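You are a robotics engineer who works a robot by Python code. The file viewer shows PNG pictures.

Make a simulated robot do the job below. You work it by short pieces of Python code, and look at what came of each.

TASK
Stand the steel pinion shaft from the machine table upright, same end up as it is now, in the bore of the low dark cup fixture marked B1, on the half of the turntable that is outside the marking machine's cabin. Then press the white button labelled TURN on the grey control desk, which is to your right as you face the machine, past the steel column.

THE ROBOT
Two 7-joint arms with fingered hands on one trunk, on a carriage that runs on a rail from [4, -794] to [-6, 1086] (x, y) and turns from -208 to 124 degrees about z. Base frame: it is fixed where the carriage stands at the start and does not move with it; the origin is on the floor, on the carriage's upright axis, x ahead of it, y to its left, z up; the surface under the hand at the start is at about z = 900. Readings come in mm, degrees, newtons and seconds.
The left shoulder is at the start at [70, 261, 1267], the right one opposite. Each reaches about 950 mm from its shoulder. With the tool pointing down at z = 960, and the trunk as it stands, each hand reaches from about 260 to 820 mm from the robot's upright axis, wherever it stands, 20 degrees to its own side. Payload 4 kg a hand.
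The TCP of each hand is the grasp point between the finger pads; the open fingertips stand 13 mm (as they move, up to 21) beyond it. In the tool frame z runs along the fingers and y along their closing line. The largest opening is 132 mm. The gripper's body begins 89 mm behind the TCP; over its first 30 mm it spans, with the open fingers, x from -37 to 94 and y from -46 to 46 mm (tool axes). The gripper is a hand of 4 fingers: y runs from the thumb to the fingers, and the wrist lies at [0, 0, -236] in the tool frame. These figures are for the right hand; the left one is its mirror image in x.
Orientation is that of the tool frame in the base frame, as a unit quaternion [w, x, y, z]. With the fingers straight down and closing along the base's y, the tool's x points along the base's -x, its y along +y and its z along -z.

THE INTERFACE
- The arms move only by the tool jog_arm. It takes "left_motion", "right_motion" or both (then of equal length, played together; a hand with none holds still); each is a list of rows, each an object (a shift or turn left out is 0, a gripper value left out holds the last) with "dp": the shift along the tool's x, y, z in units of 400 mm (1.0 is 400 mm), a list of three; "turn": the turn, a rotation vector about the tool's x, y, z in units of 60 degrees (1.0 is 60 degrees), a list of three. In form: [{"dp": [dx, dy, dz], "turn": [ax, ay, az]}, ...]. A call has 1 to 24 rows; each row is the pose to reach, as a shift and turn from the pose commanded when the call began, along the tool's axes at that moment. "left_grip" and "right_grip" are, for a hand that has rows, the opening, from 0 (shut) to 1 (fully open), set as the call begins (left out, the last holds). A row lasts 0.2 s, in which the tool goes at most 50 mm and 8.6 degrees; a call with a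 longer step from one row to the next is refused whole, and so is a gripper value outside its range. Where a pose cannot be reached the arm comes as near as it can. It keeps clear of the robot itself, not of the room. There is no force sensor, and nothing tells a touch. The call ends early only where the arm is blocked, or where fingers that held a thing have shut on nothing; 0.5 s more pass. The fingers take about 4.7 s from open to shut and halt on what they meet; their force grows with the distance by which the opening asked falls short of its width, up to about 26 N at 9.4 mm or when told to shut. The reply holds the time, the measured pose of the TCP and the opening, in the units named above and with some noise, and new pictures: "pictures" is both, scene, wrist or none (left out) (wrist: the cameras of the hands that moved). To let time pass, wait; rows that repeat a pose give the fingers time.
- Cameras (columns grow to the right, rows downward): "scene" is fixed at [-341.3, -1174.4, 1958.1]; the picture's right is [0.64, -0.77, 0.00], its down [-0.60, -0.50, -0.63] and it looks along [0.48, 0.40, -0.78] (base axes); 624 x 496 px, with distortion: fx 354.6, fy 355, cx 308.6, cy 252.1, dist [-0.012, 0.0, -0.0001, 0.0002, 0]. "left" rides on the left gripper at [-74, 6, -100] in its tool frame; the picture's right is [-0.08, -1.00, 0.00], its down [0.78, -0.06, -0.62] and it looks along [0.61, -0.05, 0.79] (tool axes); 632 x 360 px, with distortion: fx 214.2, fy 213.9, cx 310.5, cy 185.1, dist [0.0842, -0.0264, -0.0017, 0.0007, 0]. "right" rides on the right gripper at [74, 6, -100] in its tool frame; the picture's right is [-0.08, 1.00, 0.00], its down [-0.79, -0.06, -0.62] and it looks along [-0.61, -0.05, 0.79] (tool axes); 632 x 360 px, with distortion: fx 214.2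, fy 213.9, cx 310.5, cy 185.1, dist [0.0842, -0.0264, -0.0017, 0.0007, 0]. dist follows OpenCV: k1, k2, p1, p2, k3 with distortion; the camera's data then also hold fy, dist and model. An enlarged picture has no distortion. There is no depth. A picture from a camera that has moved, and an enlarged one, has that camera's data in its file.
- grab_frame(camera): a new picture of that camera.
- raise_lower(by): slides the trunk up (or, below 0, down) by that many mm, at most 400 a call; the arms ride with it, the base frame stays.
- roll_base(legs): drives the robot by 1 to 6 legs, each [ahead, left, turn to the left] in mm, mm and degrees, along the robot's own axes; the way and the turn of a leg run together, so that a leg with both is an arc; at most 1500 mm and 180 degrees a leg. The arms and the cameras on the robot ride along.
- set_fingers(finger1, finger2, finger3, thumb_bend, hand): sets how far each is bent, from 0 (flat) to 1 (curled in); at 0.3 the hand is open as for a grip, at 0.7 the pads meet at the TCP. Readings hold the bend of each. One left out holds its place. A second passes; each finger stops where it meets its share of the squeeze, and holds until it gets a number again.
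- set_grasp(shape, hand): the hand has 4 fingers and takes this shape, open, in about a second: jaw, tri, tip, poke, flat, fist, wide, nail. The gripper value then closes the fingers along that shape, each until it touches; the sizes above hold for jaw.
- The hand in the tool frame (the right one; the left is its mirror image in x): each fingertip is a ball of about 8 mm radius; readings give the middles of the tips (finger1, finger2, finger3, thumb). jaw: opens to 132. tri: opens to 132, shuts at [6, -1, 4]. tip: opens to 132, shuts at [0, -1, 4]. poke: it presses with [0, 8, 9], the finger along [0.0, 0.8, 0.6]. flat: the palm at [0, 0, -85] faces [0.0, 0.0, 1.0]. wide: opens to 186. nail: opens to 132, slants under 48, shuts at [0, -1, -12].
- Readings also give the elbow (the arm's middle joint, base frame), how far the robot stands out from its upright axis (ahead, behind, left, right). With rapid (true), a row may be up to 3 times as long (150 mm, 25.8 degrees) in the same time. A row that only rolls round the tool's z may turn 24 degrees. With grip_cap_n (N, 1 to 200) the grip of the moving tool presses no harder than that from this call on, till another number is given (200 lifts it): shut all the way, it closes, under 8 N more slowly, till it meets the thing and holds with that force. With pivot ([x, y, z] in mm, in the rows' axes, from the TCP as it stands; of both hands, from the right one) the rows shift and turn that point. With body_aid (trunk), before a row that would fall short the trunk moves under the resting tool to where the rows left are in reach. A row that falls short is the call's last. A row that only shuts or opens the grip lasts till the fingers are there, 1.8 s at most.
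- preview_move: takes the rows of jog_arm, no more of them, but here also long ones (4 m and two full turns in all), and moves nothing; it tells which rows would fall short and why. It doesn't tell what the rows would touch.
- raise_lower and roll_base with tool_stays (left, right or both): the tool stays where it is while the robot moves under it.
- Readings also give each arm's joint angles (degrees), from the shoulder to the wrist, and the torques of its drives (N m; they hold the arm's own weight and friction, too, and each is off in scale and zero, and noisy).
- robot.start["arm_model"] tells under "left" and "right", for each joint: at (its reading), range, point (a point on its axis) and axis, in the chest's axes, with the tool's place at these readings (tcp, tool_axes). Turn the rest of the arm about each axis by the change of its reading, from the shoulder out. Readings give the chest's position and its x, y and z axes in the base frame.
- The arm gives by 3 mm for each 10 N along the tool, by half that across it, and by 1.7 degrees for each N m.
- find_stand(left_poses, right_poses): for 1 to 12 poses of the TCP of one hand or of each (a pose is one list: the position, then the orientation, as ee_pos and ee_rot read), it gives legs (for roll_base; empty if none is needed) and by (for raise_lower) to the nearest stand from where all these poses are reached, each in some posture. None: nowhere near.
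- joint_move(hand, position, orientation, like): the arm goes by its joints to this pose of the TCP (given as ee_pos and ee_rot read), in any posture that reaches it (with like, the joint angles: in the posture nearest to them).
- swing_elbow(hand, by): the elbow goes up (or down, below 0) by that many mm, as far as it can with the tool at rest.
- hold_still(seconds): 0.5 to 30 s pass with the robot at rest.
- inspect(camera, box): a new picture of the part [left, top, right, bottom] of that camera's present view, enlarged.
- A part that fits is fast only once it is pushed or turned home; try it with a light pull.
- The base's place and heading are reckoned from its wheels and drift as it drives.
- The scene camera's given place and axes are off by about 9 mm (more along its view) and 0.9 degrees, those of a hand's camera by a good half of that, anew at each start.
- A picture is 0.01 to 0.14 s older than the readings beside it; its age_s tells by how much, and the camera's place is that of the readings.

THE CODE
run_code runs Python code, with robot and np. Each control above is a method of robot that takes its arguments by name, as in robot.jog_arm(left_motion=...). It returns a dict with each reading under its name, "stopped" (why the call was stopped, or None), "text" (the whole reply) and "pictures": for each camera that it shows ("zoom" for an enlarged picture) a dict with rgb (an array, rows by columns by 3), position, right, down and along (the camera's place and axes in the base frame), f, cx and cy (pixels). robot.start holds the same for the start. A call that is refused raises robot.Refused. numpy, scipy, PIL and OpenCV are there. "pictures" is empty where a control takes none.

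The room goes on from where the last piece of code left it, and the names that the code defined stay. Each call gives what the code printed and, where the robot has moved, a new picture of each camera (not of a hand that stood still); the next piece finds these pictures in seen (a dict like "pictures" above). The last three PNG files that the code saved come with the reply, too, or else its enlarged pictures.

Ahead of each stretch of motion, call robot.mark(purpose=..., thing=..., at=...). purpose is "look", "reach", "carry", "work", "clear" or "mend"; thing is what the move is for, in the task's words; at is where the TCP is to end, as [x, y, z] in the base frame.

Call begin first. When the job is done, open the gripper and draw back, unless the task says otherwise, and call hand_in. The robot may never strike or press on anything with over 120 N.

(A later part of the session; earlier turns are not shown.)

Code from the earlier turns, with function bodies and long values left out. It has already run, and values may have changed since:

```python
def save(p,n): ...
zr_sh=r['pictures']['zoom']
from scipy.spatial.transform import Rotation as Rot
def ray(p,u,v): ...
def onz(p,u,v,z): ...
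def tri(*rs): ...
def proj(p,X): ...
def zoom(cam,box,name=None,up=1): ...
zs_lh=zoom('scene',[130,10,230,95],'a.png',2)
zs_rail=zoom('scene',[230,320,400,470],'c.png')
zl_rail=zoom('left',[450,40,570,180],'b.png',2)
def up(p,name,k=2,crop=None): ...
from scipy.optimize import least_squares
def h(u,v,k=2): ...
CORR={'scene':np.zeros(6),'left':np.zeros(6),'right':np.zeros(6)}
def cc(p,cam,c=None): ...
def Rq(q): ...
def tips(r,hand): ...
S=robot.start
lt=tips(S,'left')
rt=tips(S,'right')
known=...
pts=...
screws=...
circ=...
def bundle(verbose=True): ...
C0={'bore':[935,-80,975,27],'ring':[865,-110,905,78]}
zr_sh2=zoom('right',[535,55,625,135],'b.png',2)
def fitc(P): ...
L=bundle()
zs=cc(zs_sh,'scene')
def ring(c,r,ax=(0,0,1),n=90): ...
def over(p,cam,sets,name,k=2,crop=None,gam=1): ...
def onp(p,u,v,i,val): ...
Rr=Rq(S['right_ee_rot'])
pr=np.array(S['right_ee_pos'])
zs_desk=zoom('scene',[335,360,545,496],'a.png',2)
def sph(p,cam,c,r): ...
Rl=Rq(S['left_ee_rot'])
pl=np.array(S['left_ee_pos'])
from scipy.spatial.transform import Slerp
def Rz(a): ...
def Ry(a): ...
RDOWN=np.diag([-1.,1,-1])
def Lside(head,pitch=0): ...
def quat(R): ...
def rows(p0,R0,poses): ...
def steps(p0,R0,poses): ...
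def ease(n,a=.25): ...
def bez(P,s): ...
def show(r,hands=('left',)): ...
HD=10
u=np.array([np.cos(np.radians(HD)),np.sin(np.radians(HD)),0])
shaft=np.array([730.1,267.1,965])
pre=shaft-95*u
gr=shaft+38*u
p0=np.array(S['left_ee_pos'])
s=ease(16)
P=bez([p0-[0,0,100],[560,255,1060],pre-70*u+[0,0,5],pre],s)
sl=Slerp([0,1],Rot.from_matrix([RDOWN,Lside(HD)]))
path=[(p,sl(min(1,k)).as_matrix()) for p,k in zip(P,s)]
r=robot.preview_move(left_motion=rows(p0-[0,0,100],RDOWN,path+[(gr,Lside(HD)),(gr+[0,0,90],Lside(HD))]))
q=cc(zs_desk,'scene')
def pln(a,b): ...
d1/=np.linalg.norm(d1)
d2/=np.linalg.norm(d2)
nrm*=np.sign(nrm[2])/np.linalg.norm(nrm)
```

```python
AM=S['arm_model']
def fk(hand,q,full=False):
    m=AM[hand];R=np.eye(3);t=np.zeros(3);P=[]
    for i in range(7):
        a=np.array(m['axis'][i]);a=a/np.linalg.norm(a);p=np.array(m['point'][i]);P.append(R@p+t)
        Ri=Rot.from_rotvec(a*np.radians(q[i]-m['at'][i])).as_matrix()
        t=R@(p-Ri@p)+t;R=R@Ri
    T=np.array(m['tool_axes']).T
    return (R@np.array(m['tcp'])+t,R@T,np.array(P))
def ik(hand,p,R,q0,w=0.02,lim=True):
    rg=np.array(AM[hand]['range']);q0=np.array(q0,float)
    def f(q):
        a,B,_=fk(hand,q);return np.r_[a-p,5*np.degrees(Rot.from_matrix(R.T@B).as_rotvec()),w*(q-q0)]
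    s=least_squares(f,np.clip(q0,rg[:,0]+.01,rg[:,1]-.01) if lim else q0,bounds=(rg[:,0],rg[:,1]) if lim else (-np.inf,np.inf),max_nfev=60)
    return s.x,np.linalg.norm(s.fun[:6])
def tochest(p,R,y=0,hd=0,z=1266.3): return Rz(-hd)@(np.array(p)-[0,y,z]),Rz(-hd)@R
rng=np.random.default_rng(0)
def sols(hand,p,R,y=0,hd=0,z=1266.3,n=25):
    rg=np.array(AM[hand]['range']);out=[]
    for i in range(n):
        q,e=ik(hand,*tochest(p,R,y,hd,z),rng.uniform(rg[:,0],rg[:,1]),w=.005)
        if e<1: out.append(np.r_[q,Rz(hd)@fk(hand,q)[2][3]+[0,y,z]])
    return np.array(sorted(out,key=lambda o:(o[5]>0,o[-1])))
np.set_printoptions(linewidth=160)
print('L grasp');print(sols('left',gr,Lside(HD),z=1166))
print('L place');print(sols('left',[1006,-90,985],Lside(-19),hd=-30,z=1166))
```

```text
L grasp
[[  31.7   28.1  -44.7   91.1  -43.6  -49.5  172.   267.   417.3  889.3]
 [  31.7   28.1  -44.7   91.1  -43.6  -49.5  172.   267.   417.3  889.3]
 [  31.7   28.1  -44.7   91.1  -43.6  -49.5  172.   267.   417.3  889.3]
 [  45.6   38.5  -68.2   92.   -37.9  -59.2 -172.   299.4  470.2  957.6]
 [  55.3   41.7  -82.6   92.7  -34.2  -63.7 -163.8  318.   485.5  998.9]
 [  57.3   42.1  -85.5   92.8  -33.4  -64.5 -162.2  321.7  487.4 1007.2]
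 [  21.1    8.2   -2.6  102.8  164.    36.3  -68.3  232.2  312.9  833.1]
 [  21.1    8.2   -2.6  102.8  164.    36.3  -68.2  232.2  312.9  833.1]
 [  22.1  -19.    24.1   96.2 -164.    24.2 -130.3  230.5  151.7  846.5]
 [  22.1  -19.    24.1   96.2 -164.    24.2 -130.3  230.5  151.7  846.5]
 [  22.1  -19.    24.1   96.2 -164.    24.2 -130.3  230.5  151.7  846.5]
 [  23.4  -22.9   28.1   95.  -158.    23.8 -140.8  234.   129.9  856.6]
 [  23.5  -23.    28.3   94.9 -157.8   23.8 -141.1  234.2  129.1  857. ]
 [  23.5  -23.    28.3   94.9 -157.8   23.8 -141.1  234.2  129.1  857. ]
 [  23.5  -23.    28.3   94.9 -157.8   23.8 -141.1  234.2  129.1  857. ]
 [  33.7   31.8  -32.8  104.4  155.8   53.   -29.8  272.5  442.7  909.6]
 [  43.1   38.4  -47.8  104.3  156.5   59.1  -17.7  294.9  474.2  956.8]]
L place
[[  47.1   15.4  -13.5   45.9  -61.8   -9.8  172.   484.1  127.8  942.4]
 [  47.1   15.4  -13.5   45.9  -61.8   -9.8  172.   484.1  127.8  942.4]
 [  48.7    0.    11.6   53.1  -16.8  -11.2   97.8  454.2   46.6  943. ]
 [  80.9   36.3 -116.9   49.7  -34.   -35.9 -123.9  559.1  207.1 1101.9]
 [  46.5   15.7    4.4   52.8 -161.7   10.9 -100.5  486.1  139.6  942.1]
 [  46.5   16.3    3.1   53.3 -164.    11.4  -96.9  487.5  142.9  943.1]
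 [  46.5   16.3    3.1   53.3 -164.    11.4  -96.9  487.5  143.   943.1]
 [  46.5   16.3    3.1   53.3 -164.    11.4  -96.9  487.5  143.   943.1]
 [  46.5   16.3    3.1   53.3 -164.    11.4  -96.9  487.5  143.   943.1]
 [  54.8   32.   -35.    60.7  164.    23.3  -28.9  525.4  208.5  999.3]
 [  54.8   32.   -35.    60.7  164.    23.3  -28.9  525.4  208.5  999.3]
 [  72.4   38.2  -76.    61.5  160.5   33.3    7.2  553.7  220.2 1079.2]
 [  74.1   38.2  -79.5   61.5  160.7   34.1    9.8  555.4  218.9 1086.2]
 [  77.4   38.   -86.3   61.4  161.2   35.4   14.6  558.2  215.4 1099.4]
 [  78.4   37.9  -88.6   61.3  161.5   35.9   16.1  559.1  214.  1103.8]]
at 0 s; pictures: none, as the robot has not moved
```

```python
ZT=1166.3
for HDt in (0,5,10):
    ut=Rz(HDt)[:,0]
    for nm,p in(('pre',shaft-110*ut),('gr',shaft+38*ut),('lift',shaft+38*ut+[0,0,90])):
        q,e=ik('left',*tochest(p,Lside(HDt),z=ZT),[72,55,-100,100,-30,-72,-145],w=.03)
        print(HDt,nm,q,round(e,2),fk('left',q)[2][3]+[0,0,ZT])
HD=6;u=Rz(HD)[:,0];pre=shaft-110*u+[0,0,8];gr=shaft+38*u
qpre,e=ik('left',*tochest(pre,Lside(HD),z=ZT),[65,60,-90,120,-30,-75,-148],w=.03);print(qpre,e)
q0=np.array(S['left_joint angles'])
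for k in np.linspace(0,1,13):
    p,R,P=fk('left',q0+(qpre-q0)*k);o=np.array([0,0,ZT])
    print(round(k,2),'tcp',p+o,'fing',p+o+R@[0,82,5],'thumb',p+o+R@[0,-85,5],'z',R[:,2].round(2).tolist(),'elb',P[3]+o,'wr',P[5]+o)
```

```text
0 pre [  66.    58.4 -109.   119.8  -41.8  -73.4 -152.9] 0.0 [ 267.   563.  1067.3]
0 gr [  71.7   46.8 -105.6   93.2  -35.6  -56.9 -146.5] 0.01 [ 330.2  512.1 1071.4]
0 lift [  79.3   50.  -103.2  101.7  -24.9  -56.7 -156.7] 0.01 [ 326.8  527.  1110.6]
5 pre [  65.2   53.8 -108.5  120.1  -38.1  -82.  -156. ] 0.01 [ 287.6  543.9 1054.9]
5 gr [  71.2   44.9 -105.2   93.8  -31.6  -63.3 -149.6] 0.0 [ 337.4  502.5 1066.5]
5 lift [  78.9   47.9 -102.8  102.1  -21.9  -63.7 -159. ] 0.01 [ 335.9  517.1 1107. ]
10 pre [  64.5   48.9 -107.5  119.4  -34.8  -90.  -158.4] 0.01 [ 307.4  522.1 1042.7]
10 gr [  70.6   42.8 -104.6   93.7  -28.2  -69.4 -152. ] 0.0 [ 344.9  491.7 1061.3]
10 lift [  78.4   45.7 -102.1  102.   -19.5  -70.3 -160.8] 0.01 [ 345.2  506.1 1102.8]
[  59.3   53.4 -100.2  120.7  -38.1  -81.5 -161. ] 0.004857202190071326
0.0 tcp [ 561.5  290.7 1128.7] fing [ 561.4  372.7 1123.7] thumb [ 561.5  205.7 1123.8] z [-0.0, -0.0, -1.0] elb [ 349.5  502.9 1222.7] wr [ 561.8  290.9 1365. ]
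0.08 tcp [ 585.1  236.5 1094.3] fing [ 603.4  314.4 1075.7] thumb [ 567.1  153.8 1103.6] z [0.09, -0.19, -0.98] elb [ 349.7  506.1 1204.8] wr [ 562.9  281.7 1325.1]
0.17 tcp [ 600.   181.8 1071.2] fing [ 634.4  250.7 1042.6] thumb [ 566.   106.5 1091.6] z [0.17, -0.39, -0.91] elb [ 348.7  509.4 1187. ] wr [ 560.7  273.3 1285.5]
0.25 tcp [ 608.5  131.5 1059.4] fing [ 655.9  189.2 1025.1] thumb [ 561.8   65.8 1086.8] z [0.23, -0.57, -0.79] elb [ 346.6  512.6 1169.5] wr [ 555.2  265.7 1246.4]
0.33 tcp [ 614.    90.1 1057.4] fing [ 670.8  137.5 1021.8] thumb [ 558.    33.6 1087.8] z [0.29, -0.71, -0.64] elb [ 343.2  515.9 1152.2] wr [ 546.6  259.  1208.3]
0.42 tcp [ 619.3   61.3 1062.1] fing [ 682.4  102.  1028.6] thumb [ 557.6   10.9 1092.1] z [0.36, -0.81, -0.46] elb [ 338.7  519.2 1135.4] wr [ 534.9  253.  1171.4]
0.5 tcp [ 626.7   47.7 1069.2] fing [ 692.7   86.7 1039.8] thumb [ 562.8   -1.4 1096.9] z [0.45, -0.85, -0.28] elb [ 333.2  522.4 1119.1] wr [ 520.4  247.9 1136.2]
0.58 tcp [ 636.4   50.4 1074.1] fing [ 701.8   93.2 1048.9] thumb [ 574.3   -2.3 1098.9] z [0.56, -0.82, -0.12] elb [ 326.5  525.7 1103.3] wr [ 503.2  243.4 1102.8]
0.67 tcp [ 646.9   69.  1072.2] fing [ 707.6  120.1 1050.7] thumb [ 591.1    8.7 1094.6] z [0.69, -0.72, 0.0] elb [ 318.9  528.9 1088.2] wr [ 483.5  239.7 1071.7]
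0.75 tcp [ 655.   102.  1060.7] fing [ 705.9  163.8 1042.1] thumb [ 610.7   32.1 1080.8] z [0.82, -0.57, 0.08] elb [ 310.3  532.1 1073.8] wr [ 461.6  236.6 1043. ]
0.83 tcp [ 656.2  146.5 1038.8] fing [ 692.2  218.8 1023.5] thumb [ 628.4   67.8 1055.5] z [0.92, -0.37, 0.09] elb [ 300.8  535.4 1060.2] wr [ 437.9  234.2 1016.8]
0.92 tcp [ 645.9  199.1 1008.1] fing [662.9 278.9 998.5] thumb [ 638.4  115.  1018.8] z [0.99, -0.14, 0.06] elb [ 290.5  538.6 1047.3] wr [412.4 232.3 993.5]
1.0 tcp [620.7 255.6 973. ] fing [617.1 337.7 973. ] thumb [634.6 171.6 973. ] z [0.99, 0.1, -0.0] elb [ 279.4  541.8 1035.4] wr [385.7 231.  973. ]
at 0 s; pictures: none, as the robot has not moved
```

```python
pre=shaft-115*u+[0,0,5]
qpre,e=ik('left',*tochest(pre,Lside(HD),z=ZT),[66,55,-110,120,-38,-82,-154],w=.03);print(qpre,e)
qmid=(q0+qpre)/2+np.array([-10,10,0,32,0,0,0])
def qpath(k): return (1-k)**2*q0+2*k*(1-k)*qmid+k*k*qpre
ks=np.linspace(0,1,300);F=[fk('left',qpath(k)) for k in ks];o=np.array([0,0,ZT])
st=steps(F[0][0],F[0][1],[(f[0],f[1]) for f in F[1:]]);cost=np.r_[0,np.cumsum(np.maximum(st[:,0]/45,st[:,1]/8.3))];print(cost[-1])
kk=np.interp(ease(24,.15)*cost[-1],cost,ks)
def orth(R): U,_,Vt=np.linalg.svd(R);return U@Vt
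path1=[]
for k in kk:
    p,R,P=fk('left',qpath(k));R=orth(R);path1.append((p+o,R))
    print(round(k,2),'tcp',p+o,'fing',p+o+R@[0,82,5],'thumb',p+o+R@[0,-85,5],'z',R[:,2].round(2).tolist(),'elb',P[3]+o,'wr',P[5]+o)
pL0=F[0][0]+o;RL0=orth(F[0][1])
print(steps(pL0,RL0,path1).max(0))
r=robot.preview_move(left_motion=rows(pL0,RL0,path1));print(r['text']);print(r.keys())
r=robot.preview_move(left_motion=rows(pL0,RL0,path1[1:-2]+[(gr,Lside(HD)),(gr+[0,0,90],Lside(HD)),(Rz(30)@[1006,-90,1055],Lside(11))]));print(r['text'])
```

```text
[  66.4   53.1 -109.7  121.4  -37.   -84.7 -156.6] 0.0017132616523193882
22.181395549749208
0.01 tcp [ 562.2  287.  1124.9] fing [ 563.7  369.  1119. ] thumb [ 560.7  202.  1120.8] z [0.01, -0.01, -1.0] elb [ 349.2  503.6 1221.1] wr [ 560.9  289.6 1361.2]
0.02 tcp [ 563.8  276.  1113.8] fing [ 569.9  357.5 1105.5] thumb [ 557.7  191.  1112.2] z [0.02, -0.04, -1.0] elb [ 348.2  505.9 1216.1] wr [ 558.   285.9 1349.8]
0.05 tcp [ 564.8  256.6 1096.1] fing [ 578.5  336.7 1083.8] thumb [ 551.2  172.6 1098.7] z [0.05, -0.1, -0.99] elb [ 346.3  509.5 1208. ] wr [ 552.5  280.  1330.9]
0.09 tcp [ 563.   228.7 1074.1] fing [ 586.7  305.4 1056.4] thumb [ 539.3  147.4 1082.5] z [0.08, -0.19, -0.98] elb [ 343.4  514.2 1197.3] wr [ 544.1  272.7 1305.5]
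0.13 tcp [ 557.4  197.9 1054.1] fing [ 590.7  269.3 1030.9] thumb [ 523.8  121.  1068.5] z [0.1, -0.29, -0.95] elb [ 340.   518.9 1186.2] wr [ 533.9  265.7 1279.3]
0.18 tcp [ 548.3  166.3 1037.9] fing [ 590.3  230.9 1009.5] thumb [ 505.8   95.2 1058.1] z [0.11, -0.39, -0.91] elb [ 336.3  523.3 1175.4] wr [ 522.4  259.5 1253.5]
0.22 tcp [ 536.5  134.5 1026.2] fing [586.  191.3 993.4] thumb [ 486.4   70.5 1051.6] z [0.11, -0.51, -0.86] elb [ 332.2  527.5 1164.8] wr [ 509.8  254.  1228.3]
0.27 tcp [ 523.4  103.5 1019.7] fing [578.9 151.9 983.3] thumb [ 467.    47.1 1049.5] z [0.12, -0.62, -0.78] elb [ 327.9  531.5 1154.4] wr [ 496.1  249.2 1203.8]
0.33 tcp [ 510.6   74.8 1018.7] fing [570.9 114.8 979.9] thumb [ 449.3   25.9 1051.9] z [0.12, -0.72, -0.68] elb [ 323.3  535.2 1144.1] wr [ 481.5  245.  1179.9]
0.38 tcp [ 500.3   49.8 1023. ] fing [564.3  82.7 983.4] thumb [ 435.4    7.4 1058.4] z [0.14, -0.81, -0.57] elb [ 318.5  538.5 1134. ] wr [ 466.2  241.5 1156.8]
0.44 tcp [ 495.1   30.7 1031.7] fing [561.7  58.6 992.5] thumb [ 428.    -7.2 1068. ] z [0.19, -0.88, -0.44] elb [ 313.6  541.5 1124.1] wr [ 450.9  238.7 1134.8]
0.5 tcp [ 497.3   19.7 1042.4] fing [ 565.3   45.9 1004.6] thumb [ 429.4  -16.9 1078.5] z [0.26, -0.92, -0.3] elb [ 308.9  543.9 1114.6] wr [ 436.1  236.4 1113.9]
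0.56 tcp [ 507.3   18.3 1051.7] fing [ 575.6   46.6 1015.9] thumb [ 440.2  -20.4 1087. ] z [0.36, -0.92, -0.18] elb [ 304.6  545.8 1105.7] wr [ 422.8  234.7 1094.7]
0.62 tcp [ 523.7   26.4 1056.9] fing [ 590.5   60.2 1023.1] thumb [ 459.3  -17.6 1091.1] z [0.47, -0.88, -0.09] elb [ 301.   546.9 1097.7] wr [ 411.5  233.4 1077.2]
0.68 tcp [ 543.3   42.7 1056.4] fing [ 606.6   84.3 1024.6] thumb [ 483.8   -8.6 1089.2] z [0.6, -0.8, -0.02] elb [ 298.   547.5 1090.6] wr [ 402.4  232.4 1061.3]
0.73 tcp [ 563.2   65.2 1050.7] fing [ 620.9  115.6 1021. ] thumb [ 510.6    5.8 1081.6] z [0.71, -0.7, 0.02] elb [ 295.7  547.6 1084.4] wr [ 395.4  231.6 1046.7]
0.78 tcp [ 581.1   92.1 1040.8] fing [ 631.4  151.2 1013.7] thumb [ 537.3   24.8 1069.1] z [0.81, -0.59, 0.03] elb [ 294.1  547.3 1078.8] wr [ 390.2  231.  1033.2]
0.83 tcp [ 595.9  121.7 1028. ] fing [ 637.2  188.7 1004.3] thumb [ 562.2   47.6 1052.9] z [0.89, -0.46, 0.03] elb [ 293.   546.6 1073.9] wr [ 386.3  230.6 1020.3]
0.87 tcp [ 606.9  153.1 1013.8] fing [638.1 226.5 994.4] thumb [ 584.2   73.6 1034.2] z [0.94, -0.33, 0.03] elb [ 292.3  545.6 1069.4] wr [ 383.7  230.3 1007.9]
0.91 tcp [613.9 185.2 999.3] fing [634.4 263.5 985. ] thumb [ 602.7  102.1 1014.2] z [0.98, -0.19, 0.01] elb [ 292.   544.4 1065.3] wr [381.9 230.2 995.9]
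0.95 tcp [616.9 215.7 985.9] fing [626.9 296.8 977.4] thumb [616.7 131.1 994.8] z [1.0, -0.06, 0.01] elb [ 292.1  543.1 1061.8] wr [381.  230.2 984.6]
0.98 tcp [616.9 237.8 976.8] fing [619.3 319.8 972.9] thumb [624.6 153.1 980.8] z [1.0, 0.03, 0.0] elb [ 292.3  542.  1059.3] wr [380.7 230.3 976.5]
0.99 tcp [616.1 250.8 971.6] fing [614.  332.9 970.6] thumb [628.5 166.6 972.7] z [1.0, 0.09, 0.0] elb [ 292.5  541.3 1057.9] wr [380.7 230.4 971.6]
1.0 tcp [615.7 255.1 970. ] fing [612.1 337.2 970. ] thumb [629.6 171.1 970. ] z [0.99, 0.1, 0.0] elb [ 292.6  541.  1057.4] wr [380.7 230.4 970. ]
[37.2  9. ]
every row is in reach
left fingertips at the last pose, as now bent (base frame): [[613.0, 329.0, 1094.0], [613.0, 329.0, 1071.0], [613.0, 329.0, 1048.0], [628.0, 180.0, 1071.0]]
dict_keys(['stopped', 'text', 'every row is in reach', 'left fingertips at the last pose, as now bent (base frame)', 'pictures'])
every row is in reach
left fingertips at the last pose, as now bent (base frame): [[907.0, 499.0, 1180.0], [907.0, 499.0, 1157.0], [907.0, 499.0, 1134.0], [935.0, 351.0, 1157.0]]
at 0 s; pictures: scene
```

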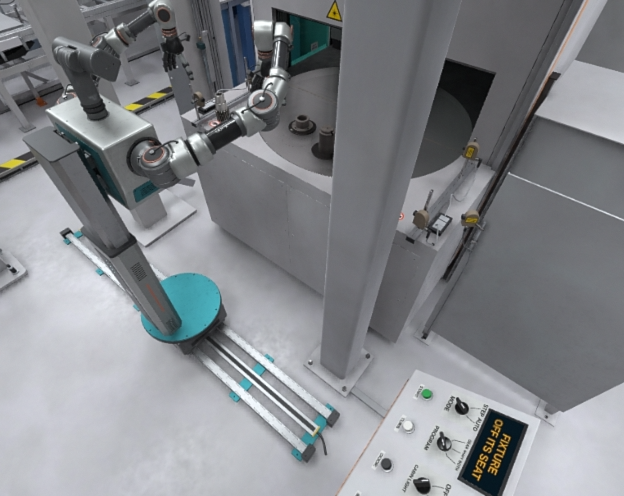

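```python
kk=np.interp(ease(24,.09)*cost[-1],cost,ks)
path1=[(fk('left',qpath(k))[0]+o,orth(fk('left',qpath(k))[1])) for k in kk];path1[-1]=(pre,Lside(HD))
CMD={'left':(np.array([561.6,290.1,1229.7]),RDOWN.copy()),'right':(np.array([646.1,-178.4,1235.2]),RDOWN.copy())}
print(steps(CMD['left'][0]-[0,0,100],RDOWN,path1).max(0))
def jog(left=None,right=None,**kw):
    a={}
    for hd,ps in(('left',left),('right',right)):
        if ps is not None: a[hd+'_motion']=rows(*CMD[hd],ps)
    r=robot.jog_arm(**a,**kw)
    for hd,ps in(('left',left),('right',right)):
        if ps is not None: CMD[hd]=(np.array(ps[-1][0],float),ps[-1][1])
    return r
assert steps(CMD['left'][0]-[0,0,100],RDOWN,path1).max(0)[1]<8.6
robot.mark(purpose='reach',thing='steel pinion shaft',at=[float(v) for v in pre])
r=robot.raise_lower(by=-100);show(r,('left','right'));R1=r
for hd in CMD: CMD[hd]=(CMD[hd][0]-[0,0,100],CMD[hd][1])
pv=robot.preview_move(left_motion=rows(*CMD['left'],path1));print(pv['text'])
if 'every row is in reach' in pv['text'] and not r['stopped']:
    r=jog(left=path1,left_grip=.82);show(r,('left','right'));R2=r;print(r['text'][:300])
```

```text
[34.8  8.4]
t 1.8 stopped None base [1.1, -2.3, -0.0] chest [-0.8, 0.4, 1165.0]
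left [562.4, 290.2, 1129.6] x [-1.0, 0.0, 0.0] z [0.0, 0.0, -1.0] w 131.7 bend [0.3, 0.3, 0.3, 0.3]
 q [100.0, 44.8, -72.6, 81.4, -86.1, 115.2, -51.4] tau [16.69, 0.87, 5.16, 0.15, 0.93, -0.44, 0.3] elbow [346.7, 502.7, 1221.9] tips [[-22.4, 74.0, 6.1], [-0.5, 74.0, 5.1], [22.9, 73.8, 4.9], [1.4, -75.9, 3.4]]
right [646.2, -179.2, 1135.9] x [-1.0, 0.002, -0.002] z [0.002, 0.002, -1.0] w 132.2 bend [0.3, 0.3, 0.3, 0.3]
 q [101.9, 23.3, -74.8, 57.2, -91.5, 112.6, 125.0] tau [24.31, 1.34, 6.55, -0.25, 0.77, -0.09, -0.04] elbow [414.4, -381.1, 1248.3] tips [[23.3, 73.6, 5.1], [-0.4, 74.0, 4.4], [-23.3, 73.7, 4.4], [0.6, -74.7, 3.9]]
every row is in reach
left fingertips at the last pose, as now bent (base frame): [[613.0, 330.0, 993.0], [613.0, 330.0, 970.0], [613.0, 330.0, 947.0], [628.0, 180.0, 970.0]]
t 7.9 stopped None base [1.1, -2.3, -0.0] chest [-0.3, 0.9, 1167.1]
left [615.7, 254.7, 971.3] x [-0.0, 0.001, -1.0] z [0.994, 0.106, 0.0] w 107.7 bend [0.37, 0.37, 0.37, 0.38]
 q [76.3, 51.4, -121.6, 121.9, -34.2, -88.1, -150.8] tau [12.87, 4.06, 4.07, 3.14, -0.51, -0.88, 0.24] elbow [311.1, 535.9, 1090.6] tips [[-22.5, 62.4, 5.0], [0.0, 62.6, 5.2], [23.1, 62.3, 5.2], [0.0, -63.8, 2.4]]
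right [645.6, -179.8, 1134.7] x [-1.0, 0.002, -0.002] z [0.002, 0.002, -1.0] w 132.2 bend [0.3, 0.3, 0.3, 0.3]
 q [101.6, 23.4, -74.8, 57.4, -91.6, 112.4, 125.1] tau [24.67, 0.88, 6.81, -0.61, 0.85, 0.02, -0.04] elbow [414.4, -381.1, 1248.3] tips [[23.3, 73.6, 5.1], [-0.4, 74.0, 4.4], [-23.3, 73.7, 4.4], [0.6, -74.7, 3.9]]
time: 7.9
left_ee_pos: [615.7, 254.7, 971.3]
left_ee_rot: [0.706, -0.037, 0.706, 0.038]
left_width: 107.7
left_shape: jaw
left_bend: [0.37, 0.37, 0.37, 0.38]
left_fingertips: [[-22.5, 62.4, 5.0], [0.0, 62.6, 5.2], [23.1, 62.3, 5.2], [0.0, -63.8, 2.4]]
left_joint angles: [76.3, 51.4, -121.6, 121.9, -
at 8 s; pictures: scene, right, left
```

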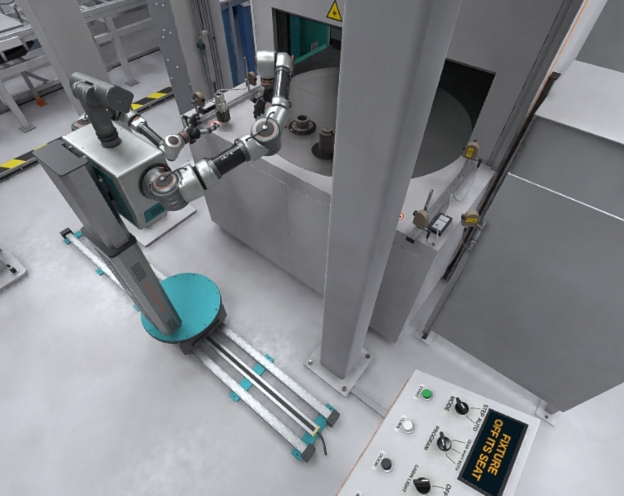

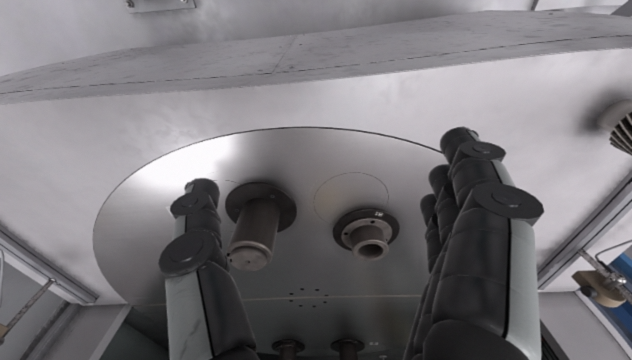

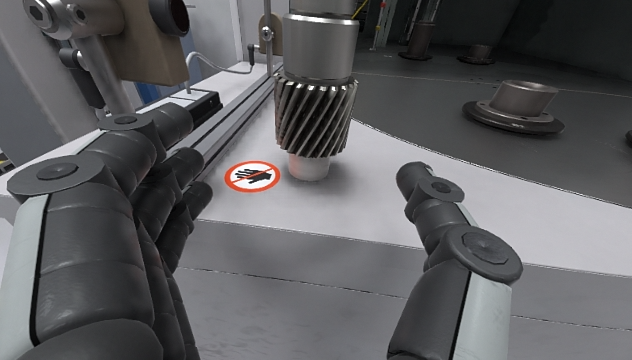

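```python
zl_cup=zoom('left',[455,70,575,140]);up(zl_cup,'a.png')
zr_cup2=zoom('right',[326,200,406,265],'b.png',2)
zs_pre=zoom('scene',[170,85,240,145],'c.png',2)
```

```text
at 8 s; pictures: a.png, b.png, c.png
```

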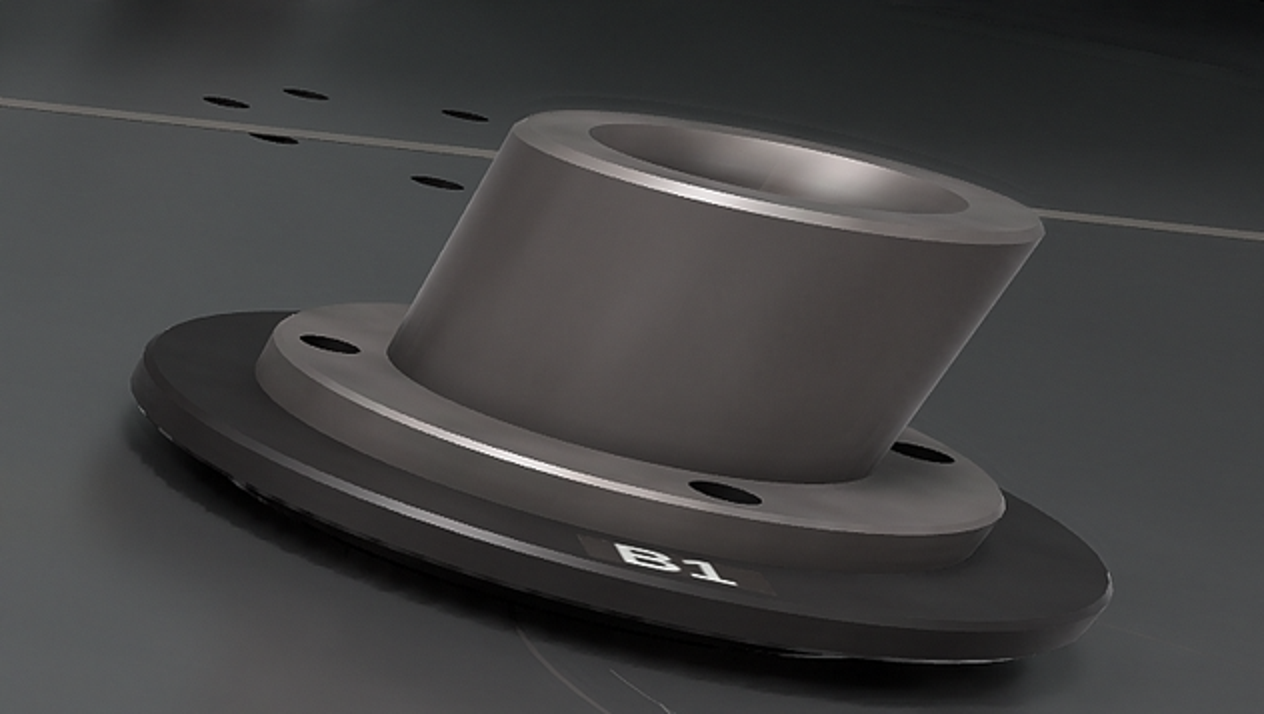

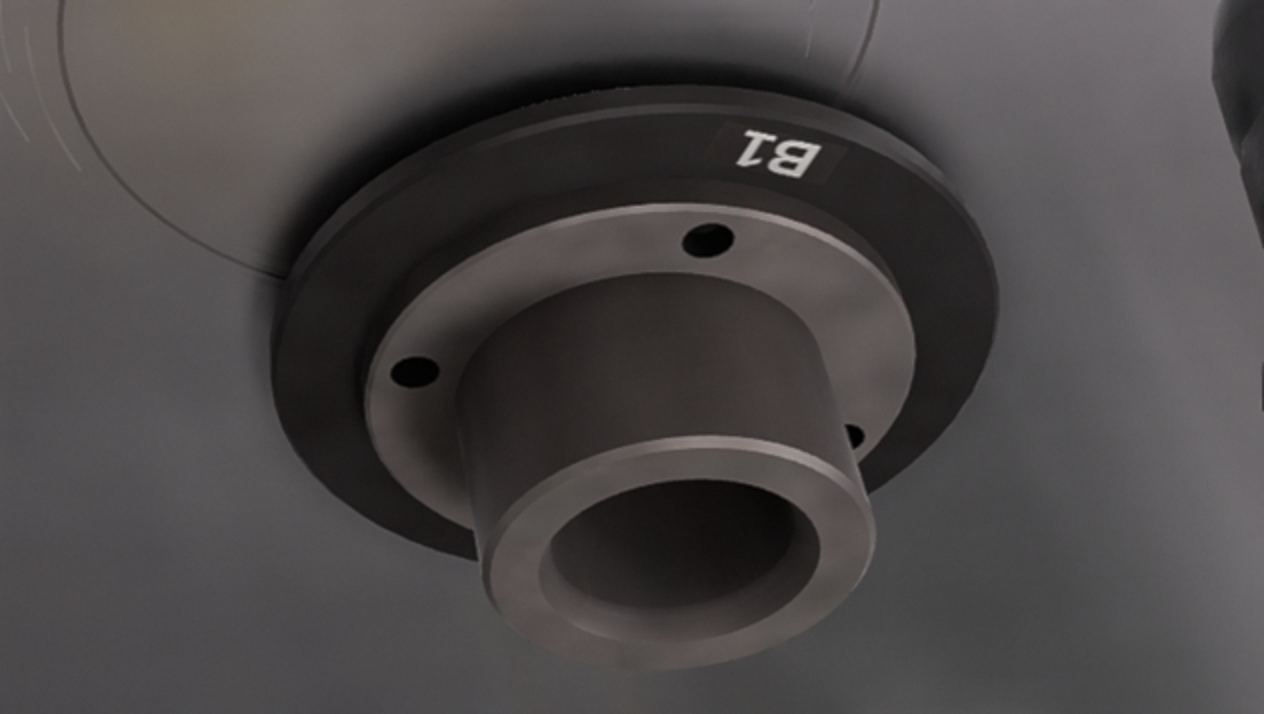

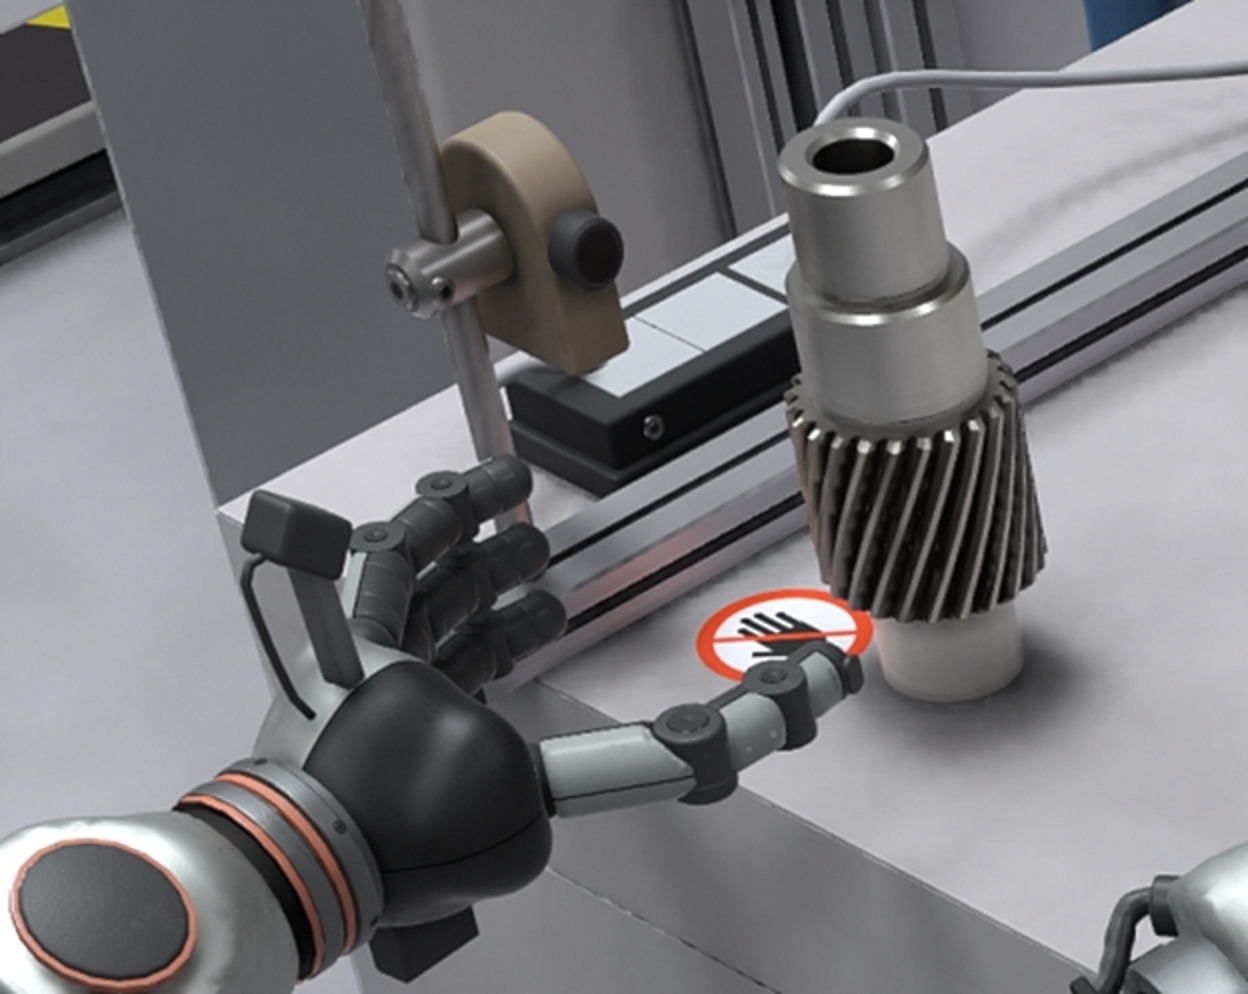

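```python
zl_sh=zoom('left',[215,125,365,200],'a.png',2)
zl_sh2=zoom('left',[120,0,400,130],'b.png',2)
zr_tall2=zoom('right',[215,170,345,312],'c.png',2)
PL2=seen['left'];PR2=seen['right']
```

```text
at 8 s; pictures: a.png, b.png, c.png
```

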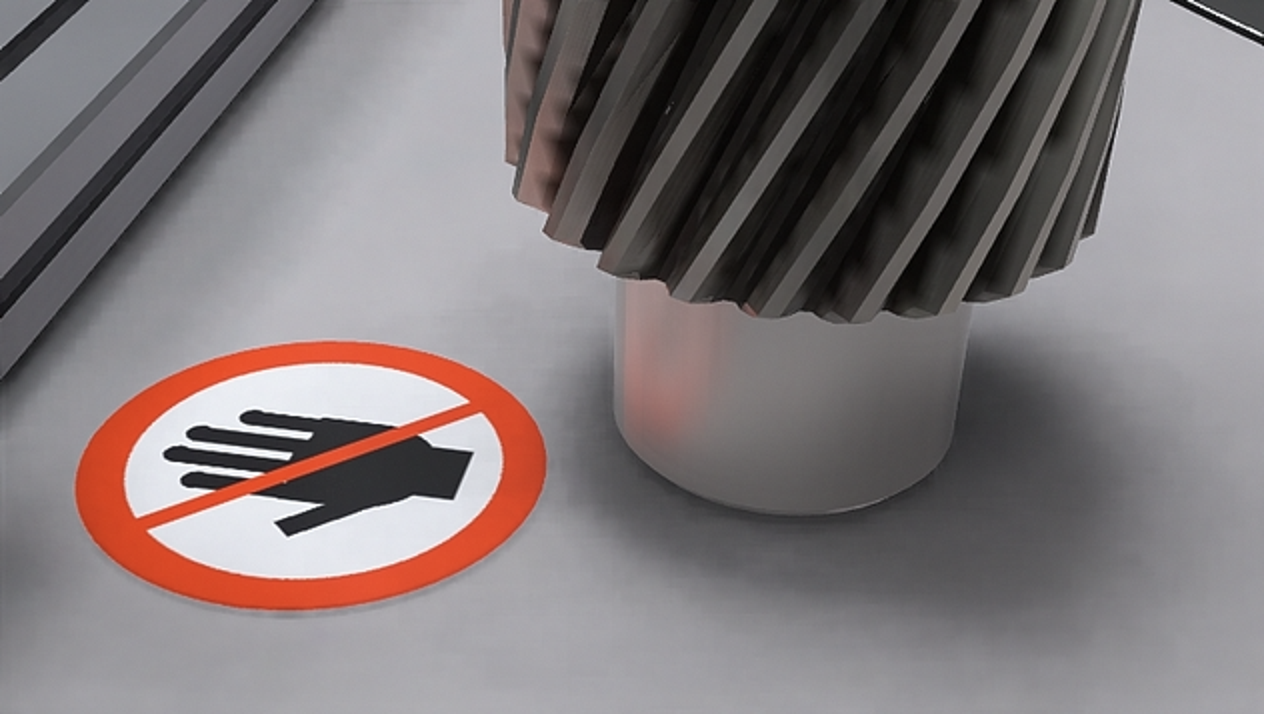

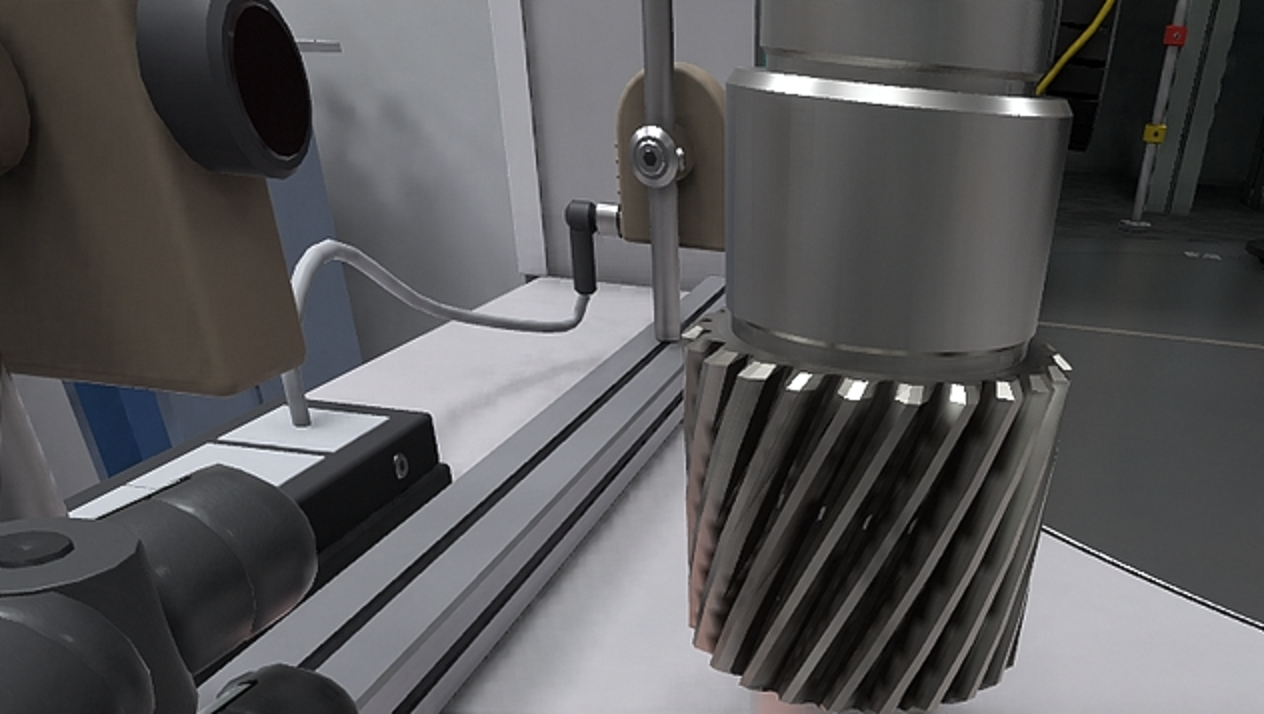

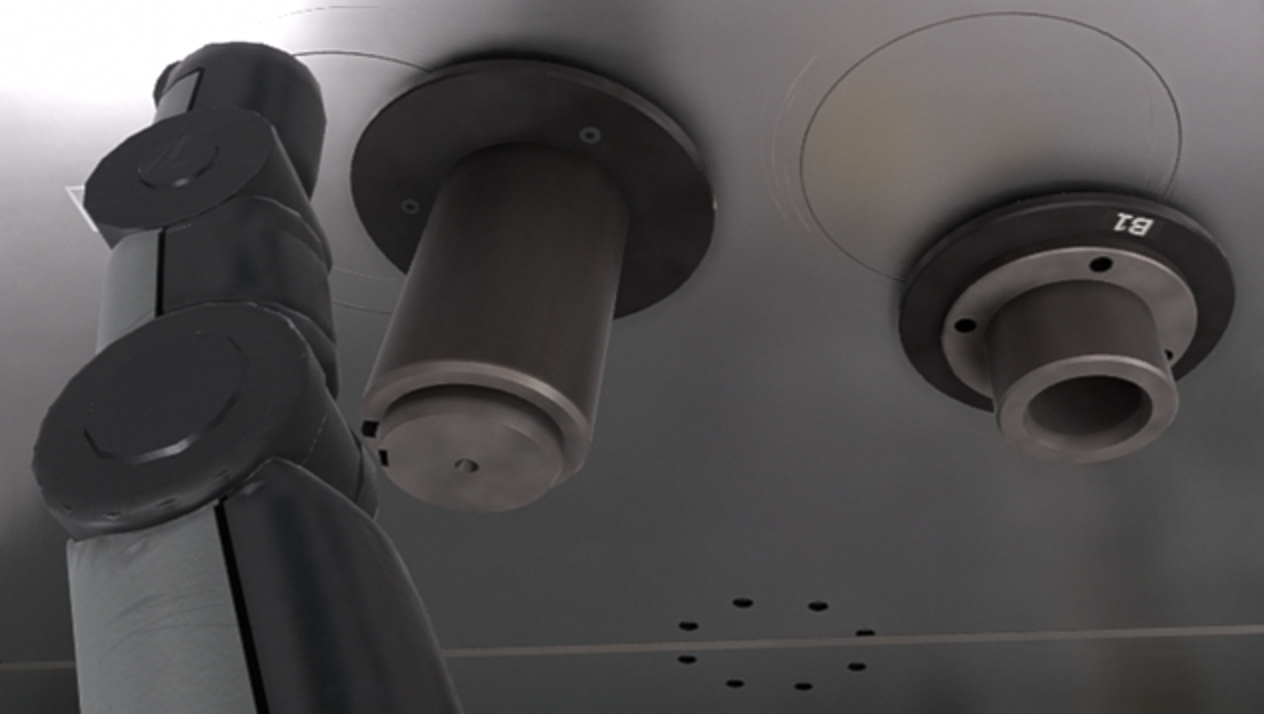

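```python
lt2=tips(R2,'left')
known=[k for k in known[:3]]+[('scene',zs_pre,h(*uv),t,1.5) for uv,t in zip([(512,478),(528,547),(546,612)],lt2)]
known+=[('left',PL2,uv,t,2) for uv,t in zip([(174.5,121),(189,162),(200,193)],lt2)]
known+=[('left',S['pictures']['left'],h(*uv),t,2) for uv,t in zip([(293,238),(332,319),(358,385)],lt)]
known+=[('right',S['pictures']['right'],h(*uv),t,2) for uv,t in zip([(915,286),(884,354),(863,409)],rt)]
pts['hole1']=pts['hole1'][:2]+[('left',zl_cup,h(725.5,492)),('right',zr_cup2,h(708,240))]
pts['hole2']=pts['hole2'][:2]+[('left',zl_cup,h(921,452)),('right',zr_cup2,h(415,371.5))]
pts['tall']=pts['tall'][:2]+[('right',zr_tall2,h(466.5,465))]
pts['scr']=pts['scr'][:2]+[('right',zr_tall2,h(589.5,134.5))]
pts['signbar']=pts['signbar'][:2]+[('left',zl_sh,h(140.5,524))]
pts['clamp2']=pts['clamp2'][:2]+[('left',zl_sh2,h(650,157))]
pts['jack2']=[('right',zr_sh,h(1083,580)),('left',zl_sh2,h(402,465))]
for n,a,b in[('pip',(375,536),(57,171)),('dip',(441,484),(125,120)),('tpip',(686,719),(481,244)),('tdip',(773,676),(441,187))]:
    pts[n]=[('scene',zs_pre,h(*a)),('left',PL2,b)]
for n,a,b in[('c1',(818,605.5),(437,182.5)),('c2',(856,666),(226,102)),('c3',(803,686),(305.5,94)),('c4',(734.5,683.5),(464.5,115))]:
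    pts[n]=[('right',zr_tall2,h(*a)),('left',zl_cup,h(*b))]
circ['bore']=circ['bore'][:8]+[('left',zl_cup,h(*uv)) for uv in[(589,134),(969,204),(920,214),(625,125)]]+[('right',zr_cup2,h(*uv)) for uv in[(539,572),(821,549),(697,479),(662,642)]]
circ['sign']=circ['sign'][:10]+[('left',zl_sh,h(*uv)) for uv in[(76,487),(547,458),(330,341),(288,609)]]
circ['base']=[('right',zr_sh2,h(*uv)) for uv in[(337,410),(348,443),(355,348),(400,298),(470,251),(540,232),(590,240)]]+[('left',zl_sh,h(*uv)) for uv in[(616,420),(660,477),(795,513),(900,493),(948,448)]]+[('scene',zs_pre,h(*uv)) for uv in[(885,677),(945,701),(1000,689),(1023,660)]]
C0.update(bore=L['bore'],ring=L['ring'],sign=L['sign'],base=[730,267,899,22.5])
VN={}
def vkey(p,cam): return (cam,)+tuple(np.round(p['position'],1))
def cc(p,cam,c=None):
    c=CORR[cam]+VN.get(vkey(p,cam),0) if c is None else c
    Rn=orth(np.array([p['right'],p['down'],p['along']]).T)
    Rt=Rn@Rot.from_rotvec(np.radians(c[:3])).as_matrix()
    q=dict(p);q['right'],q['down'],q['along']=Rt.T;q['position']=np.array(p['position'])+Rn@c[3:]
    return q
def bundle():
    names=list(pts);cn=list(circ)
    vs=sorted({vkey(p,c) for ob in list(pts.values())+list(circ.values()) for c,p,uv in ob if c!='scene'})
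    x0=[np.concatenate([CORR[c] for c in('scene','left','right')]),[254,202,0,0],np.zeros(6*len(vs))]
    for n in names: x0.append(tri(*[ray(cc(p,c),*uv) for c,p,uv in pts[n]])[0])
    for n in cn: x0.append(C0[n])
    x0=np.concatenate(x0);i0=22+6*len(vs);lab=[]
    def res(x):
        C={'scene':x[:6],'left':x[6:12],'right':x[12:18]};V={k:x[22+6*i:28+6*i] for i,k in enumerate(vs)};r=[];lab.clear();cache={}
        def add(n,v): v=np.atleast_1d(v);r.extend(v);lab.extend([n]*len(v))
        def Q(p,c):
            if id(p) not in cache: cache[id(p)]=cc(p,c,C[c]+V.get(vkey(p,c),0))
            return cache[id(p)]
        add('ps',C['scene']/[.55,.55,.55,5,5,10])
        for c in('left','right'): add('p'+c,C[c]/[.35,.35,.35,3.5,3.5,5])
        for k in vs: add('v',V[k]/[.08,.08,.08,.5,.5,.5])
        for c,p,uv,X,s in known: add('k'+c,(proj(cc(p,c,C[c]),X)[0]-uv)/s)
        z,R_,bx,by=x[18:22];add('b',[bx/1.5,by/1.5])
        for c,p,uv,a in screws: add('scr',(proj(Q(p,c),[bx+R_*np.cos(np.radians(a)),by+R_*np.sin(np.radians(a)),z])[0]-uv)/.6)
        i=i0
        for n in names:
            for c,p,uv in pts[n]: add(n+c,(proj(Q(p,c),x[i:i+3])[0]-uv)/.7)
            i+=3
        for n in cn:
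            for c,p,uv in circ[n]:
                X=onz(Q(p,c),*uv,x[i+2]);add(n+c,(np.hypot(*(X[:2]-x[i:i+2]))-x[i+3])/.6)
            i+=4
        return np.array(r)
    s=least_squares(res,x0,x_scale='jac',max_nfev=12);x=s.x;sd=np.sqrt(np.diag(np.linalg.inv(s.jac.T@s.jac)))
    CORR.update({'scene':x[:6],'left':x[6:12],'right':x[12:18]});VN.update({k:x[22+6*i:28+6*i] for i,k in enumerate(vs)})
    out={};i=i0
    for n in names: out[n]=x[i:i+3];print(n,x[i:i+3],sd[i:i+3]);i+=3
    for n in cn: out[n]=x[i:i+4];print(n,x[i:i+4],sd[i:i+4]);i+=4
    with np.printoptions(precision=2): print(CORR,x[18:22],sd[:22]);print(list(VN.values()))
    print('rms',np.sqrt(np.mean(s.fun**2)),[(l,round(float(v),1)) for l,v in zip(lab,s.fun) if abs(v)>1.5])
    return out
L=bundle()
print('lens',tri(ray(cc(zs_pre,'scene'),*h(598,252)),ray(cc(zl_sh2,'left'),*h(270,82))))
print('body corner',tri(ray(cc(zs_pre,'scene'),*h(578,373)),ray(cc(zl_sh2,'left'),*h(228,393))))
print('top',[onz(cc(zs_pre,'scene'),*h(853,151),z) for z in(1068,1072)])
```

```text
hole1 [917.6 -74.5 922.2] [1.3 1.  1.1]
hole2 [ 953.3 -130.2  922.4] [1.5 1.1 1.2]
label [903.  -60.7 913.7] [1.6 1.2 1.5]
tall [ 877.8 -308.1 1032.3] [1.3 1.3 1.3]
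scr [ 837.6 -277.2  915.2] [1.3 1.3 1.4]
r1 [ 138.6 -505.7   11.8] [1.7 1.8 4.2]
r2 [ 141.2 -941.7   10.7] [2.  2.6 4.9]
r3 [ 126.6 -982.9   59.5] [1.9 2.7 4.8]
r4 [-113.9 -982.5   62.4] [1.9 2.7 5.1]
pl [ 233.5 -683.5   16.4] [1.9 2.1 4.5]
signbar [684.8 333.3 900.8] [1.1 1.2 1.1]
clamp2 [1018.   382.6  996.6] [1.8 1.5 1.1]
jack2 [834.8 418.6 922. ] [1.5 1.5 1.1]
pip [ 560.4  312.6 1002. ] [4.9 7.9 4.8]
dip [ 592.3  320.4 1002. ] [1.6 1.9 1.2]
tpip [572.4 190.7 982.6] [0.9 1.1 1. ]
tdip [605.8 190.4 980.8] [1.  1.1 1. ]
c1 [1247.2 -211.9  900.5] [3.2 1.8 1.7]
c2 [1332.1 -191.2  900.4] [3.8 1.9 1.8]
c3 [1359.7 -228.9  900.5] [4.  2.1 1.8]
c4 [1353.1 -275.8  900.6] [4.1 2.2 1.9]
bore [963.5 -84.2 962.9  26.4] [1.5 1.1 1.1 0.2]
ring [ 879.3 -119.7  899.5   77.6] [1.5 1.2 1.3 0.3]
sign [701.1 316.9 901.2  28.5] [1.2 1.3 1.1 0.2]
base [724.4 260.3 902.   23. ] [1.1 1.1 1.  0.3]
{'scene': array([ 0.  ,  0.6 ,  0.42,  0.58, -1.78, -2.39]), 'left': array([-0.24,  0.01, -0.03,  4.42,  1.63,  6.61]), 'right': array([-0.09, -0.44, -0.35, -3.53, -5.64, -6.39])} [251.23 202.31  -0.25   1.11] [0.08 0.09 0.06 2.47 2.99 3.44 0.1  0.09 0.08 0.99 0.43 1.21 0.12 0.12 0.09 0.94 0.69 1.42 2.86 0.47 1.17 1.11]
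[array([-0.01, -0.08, -0.09, -0.29,  0.28,  0.01]), array([-0.01,  0.07,  0.07,  0.1 ,  0.01, -0.09]), array([ 0.04,  0.  , -0.01,  0.07, -0.17,  0.23]), array([-0.01, -0.05, -0.03, -0.42, -0.53, -0.11])]
rms 0.5051699440844244 [('pright', -1.6), ('kscene', 1.5), ('kleft', 1.5), ('kright', 1.5)]
lens (array([ 684.4,  345. , 1029.8]), [np.float64(0.38139401090455377), np.float64(0.3813940109043408)])
body corner (array([674.3, 356.9, 990.2]), [np.float64(0.025832831894536838), np.float64(0.02583283189437716)])
top [array([ 732.2,  269.8, 1068. ]), array([ 727.4,  263.3, 1072. ])]
at 8 s; pictures: none, as the robot has not moved
```

```python
sx,sy=L['base'][:2];BORE=L['bore'][:3].copy()
prof=[(902,22.7),(941,36.5),(997,36.5),(1034,28),(1072.5,22.7)]
sets=[ring([sx,sy,z],r,n=60) for z,r in prof]
over(zs_pre,'scene',sets,'a.png',3,(360,45,560,365));over(zl_sh2,'left',sets,'b.png',2)
shaft=np.array([sx,sy,968.5]);gr=shaft+38*u
p0=CMD['left'][0]
P=bez([p0,shaft-80*u,shaft-40*u,gr],ease(8,.35))
robot.mark(purpose='reach',thing='steel pinion shaft',at=[float(v) for v in gr])
r=jog(left=[(p,Lside(HD)) for p in P]);show(r);R3=r
zs3=zoom('scene',[188,80,258,140],'c.png',2)
```

```text
t 9.8 stopped None base [1.1, -2.3, -0.0] chest [0.2, -0.2, 1168.0]
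left [762.0, 264.6, 968.7] x [0.0, 0.0, -1.0] z [0.994, 0.107, 0.0] w 107.7 bend [0.37, 0.37, 0.37, 0.38]
 q [79.5, 43.1, -117.1, 95.8, -27.5, -68.7, -144.4] tau [17.2, 3.17, 5.57, 1.38, -0.27, -0.85, 0.26] elbow [354.1, 494.5, 1101.4] tips [[-22.5, 62.4, 5.0], [0.0, 62.6, 5.2], [23.1, 62.3, 5.2], [0.0, -63.8, 2.4]]
at 10 s; pictures: scene, left, a.png, b.png, c.png
```

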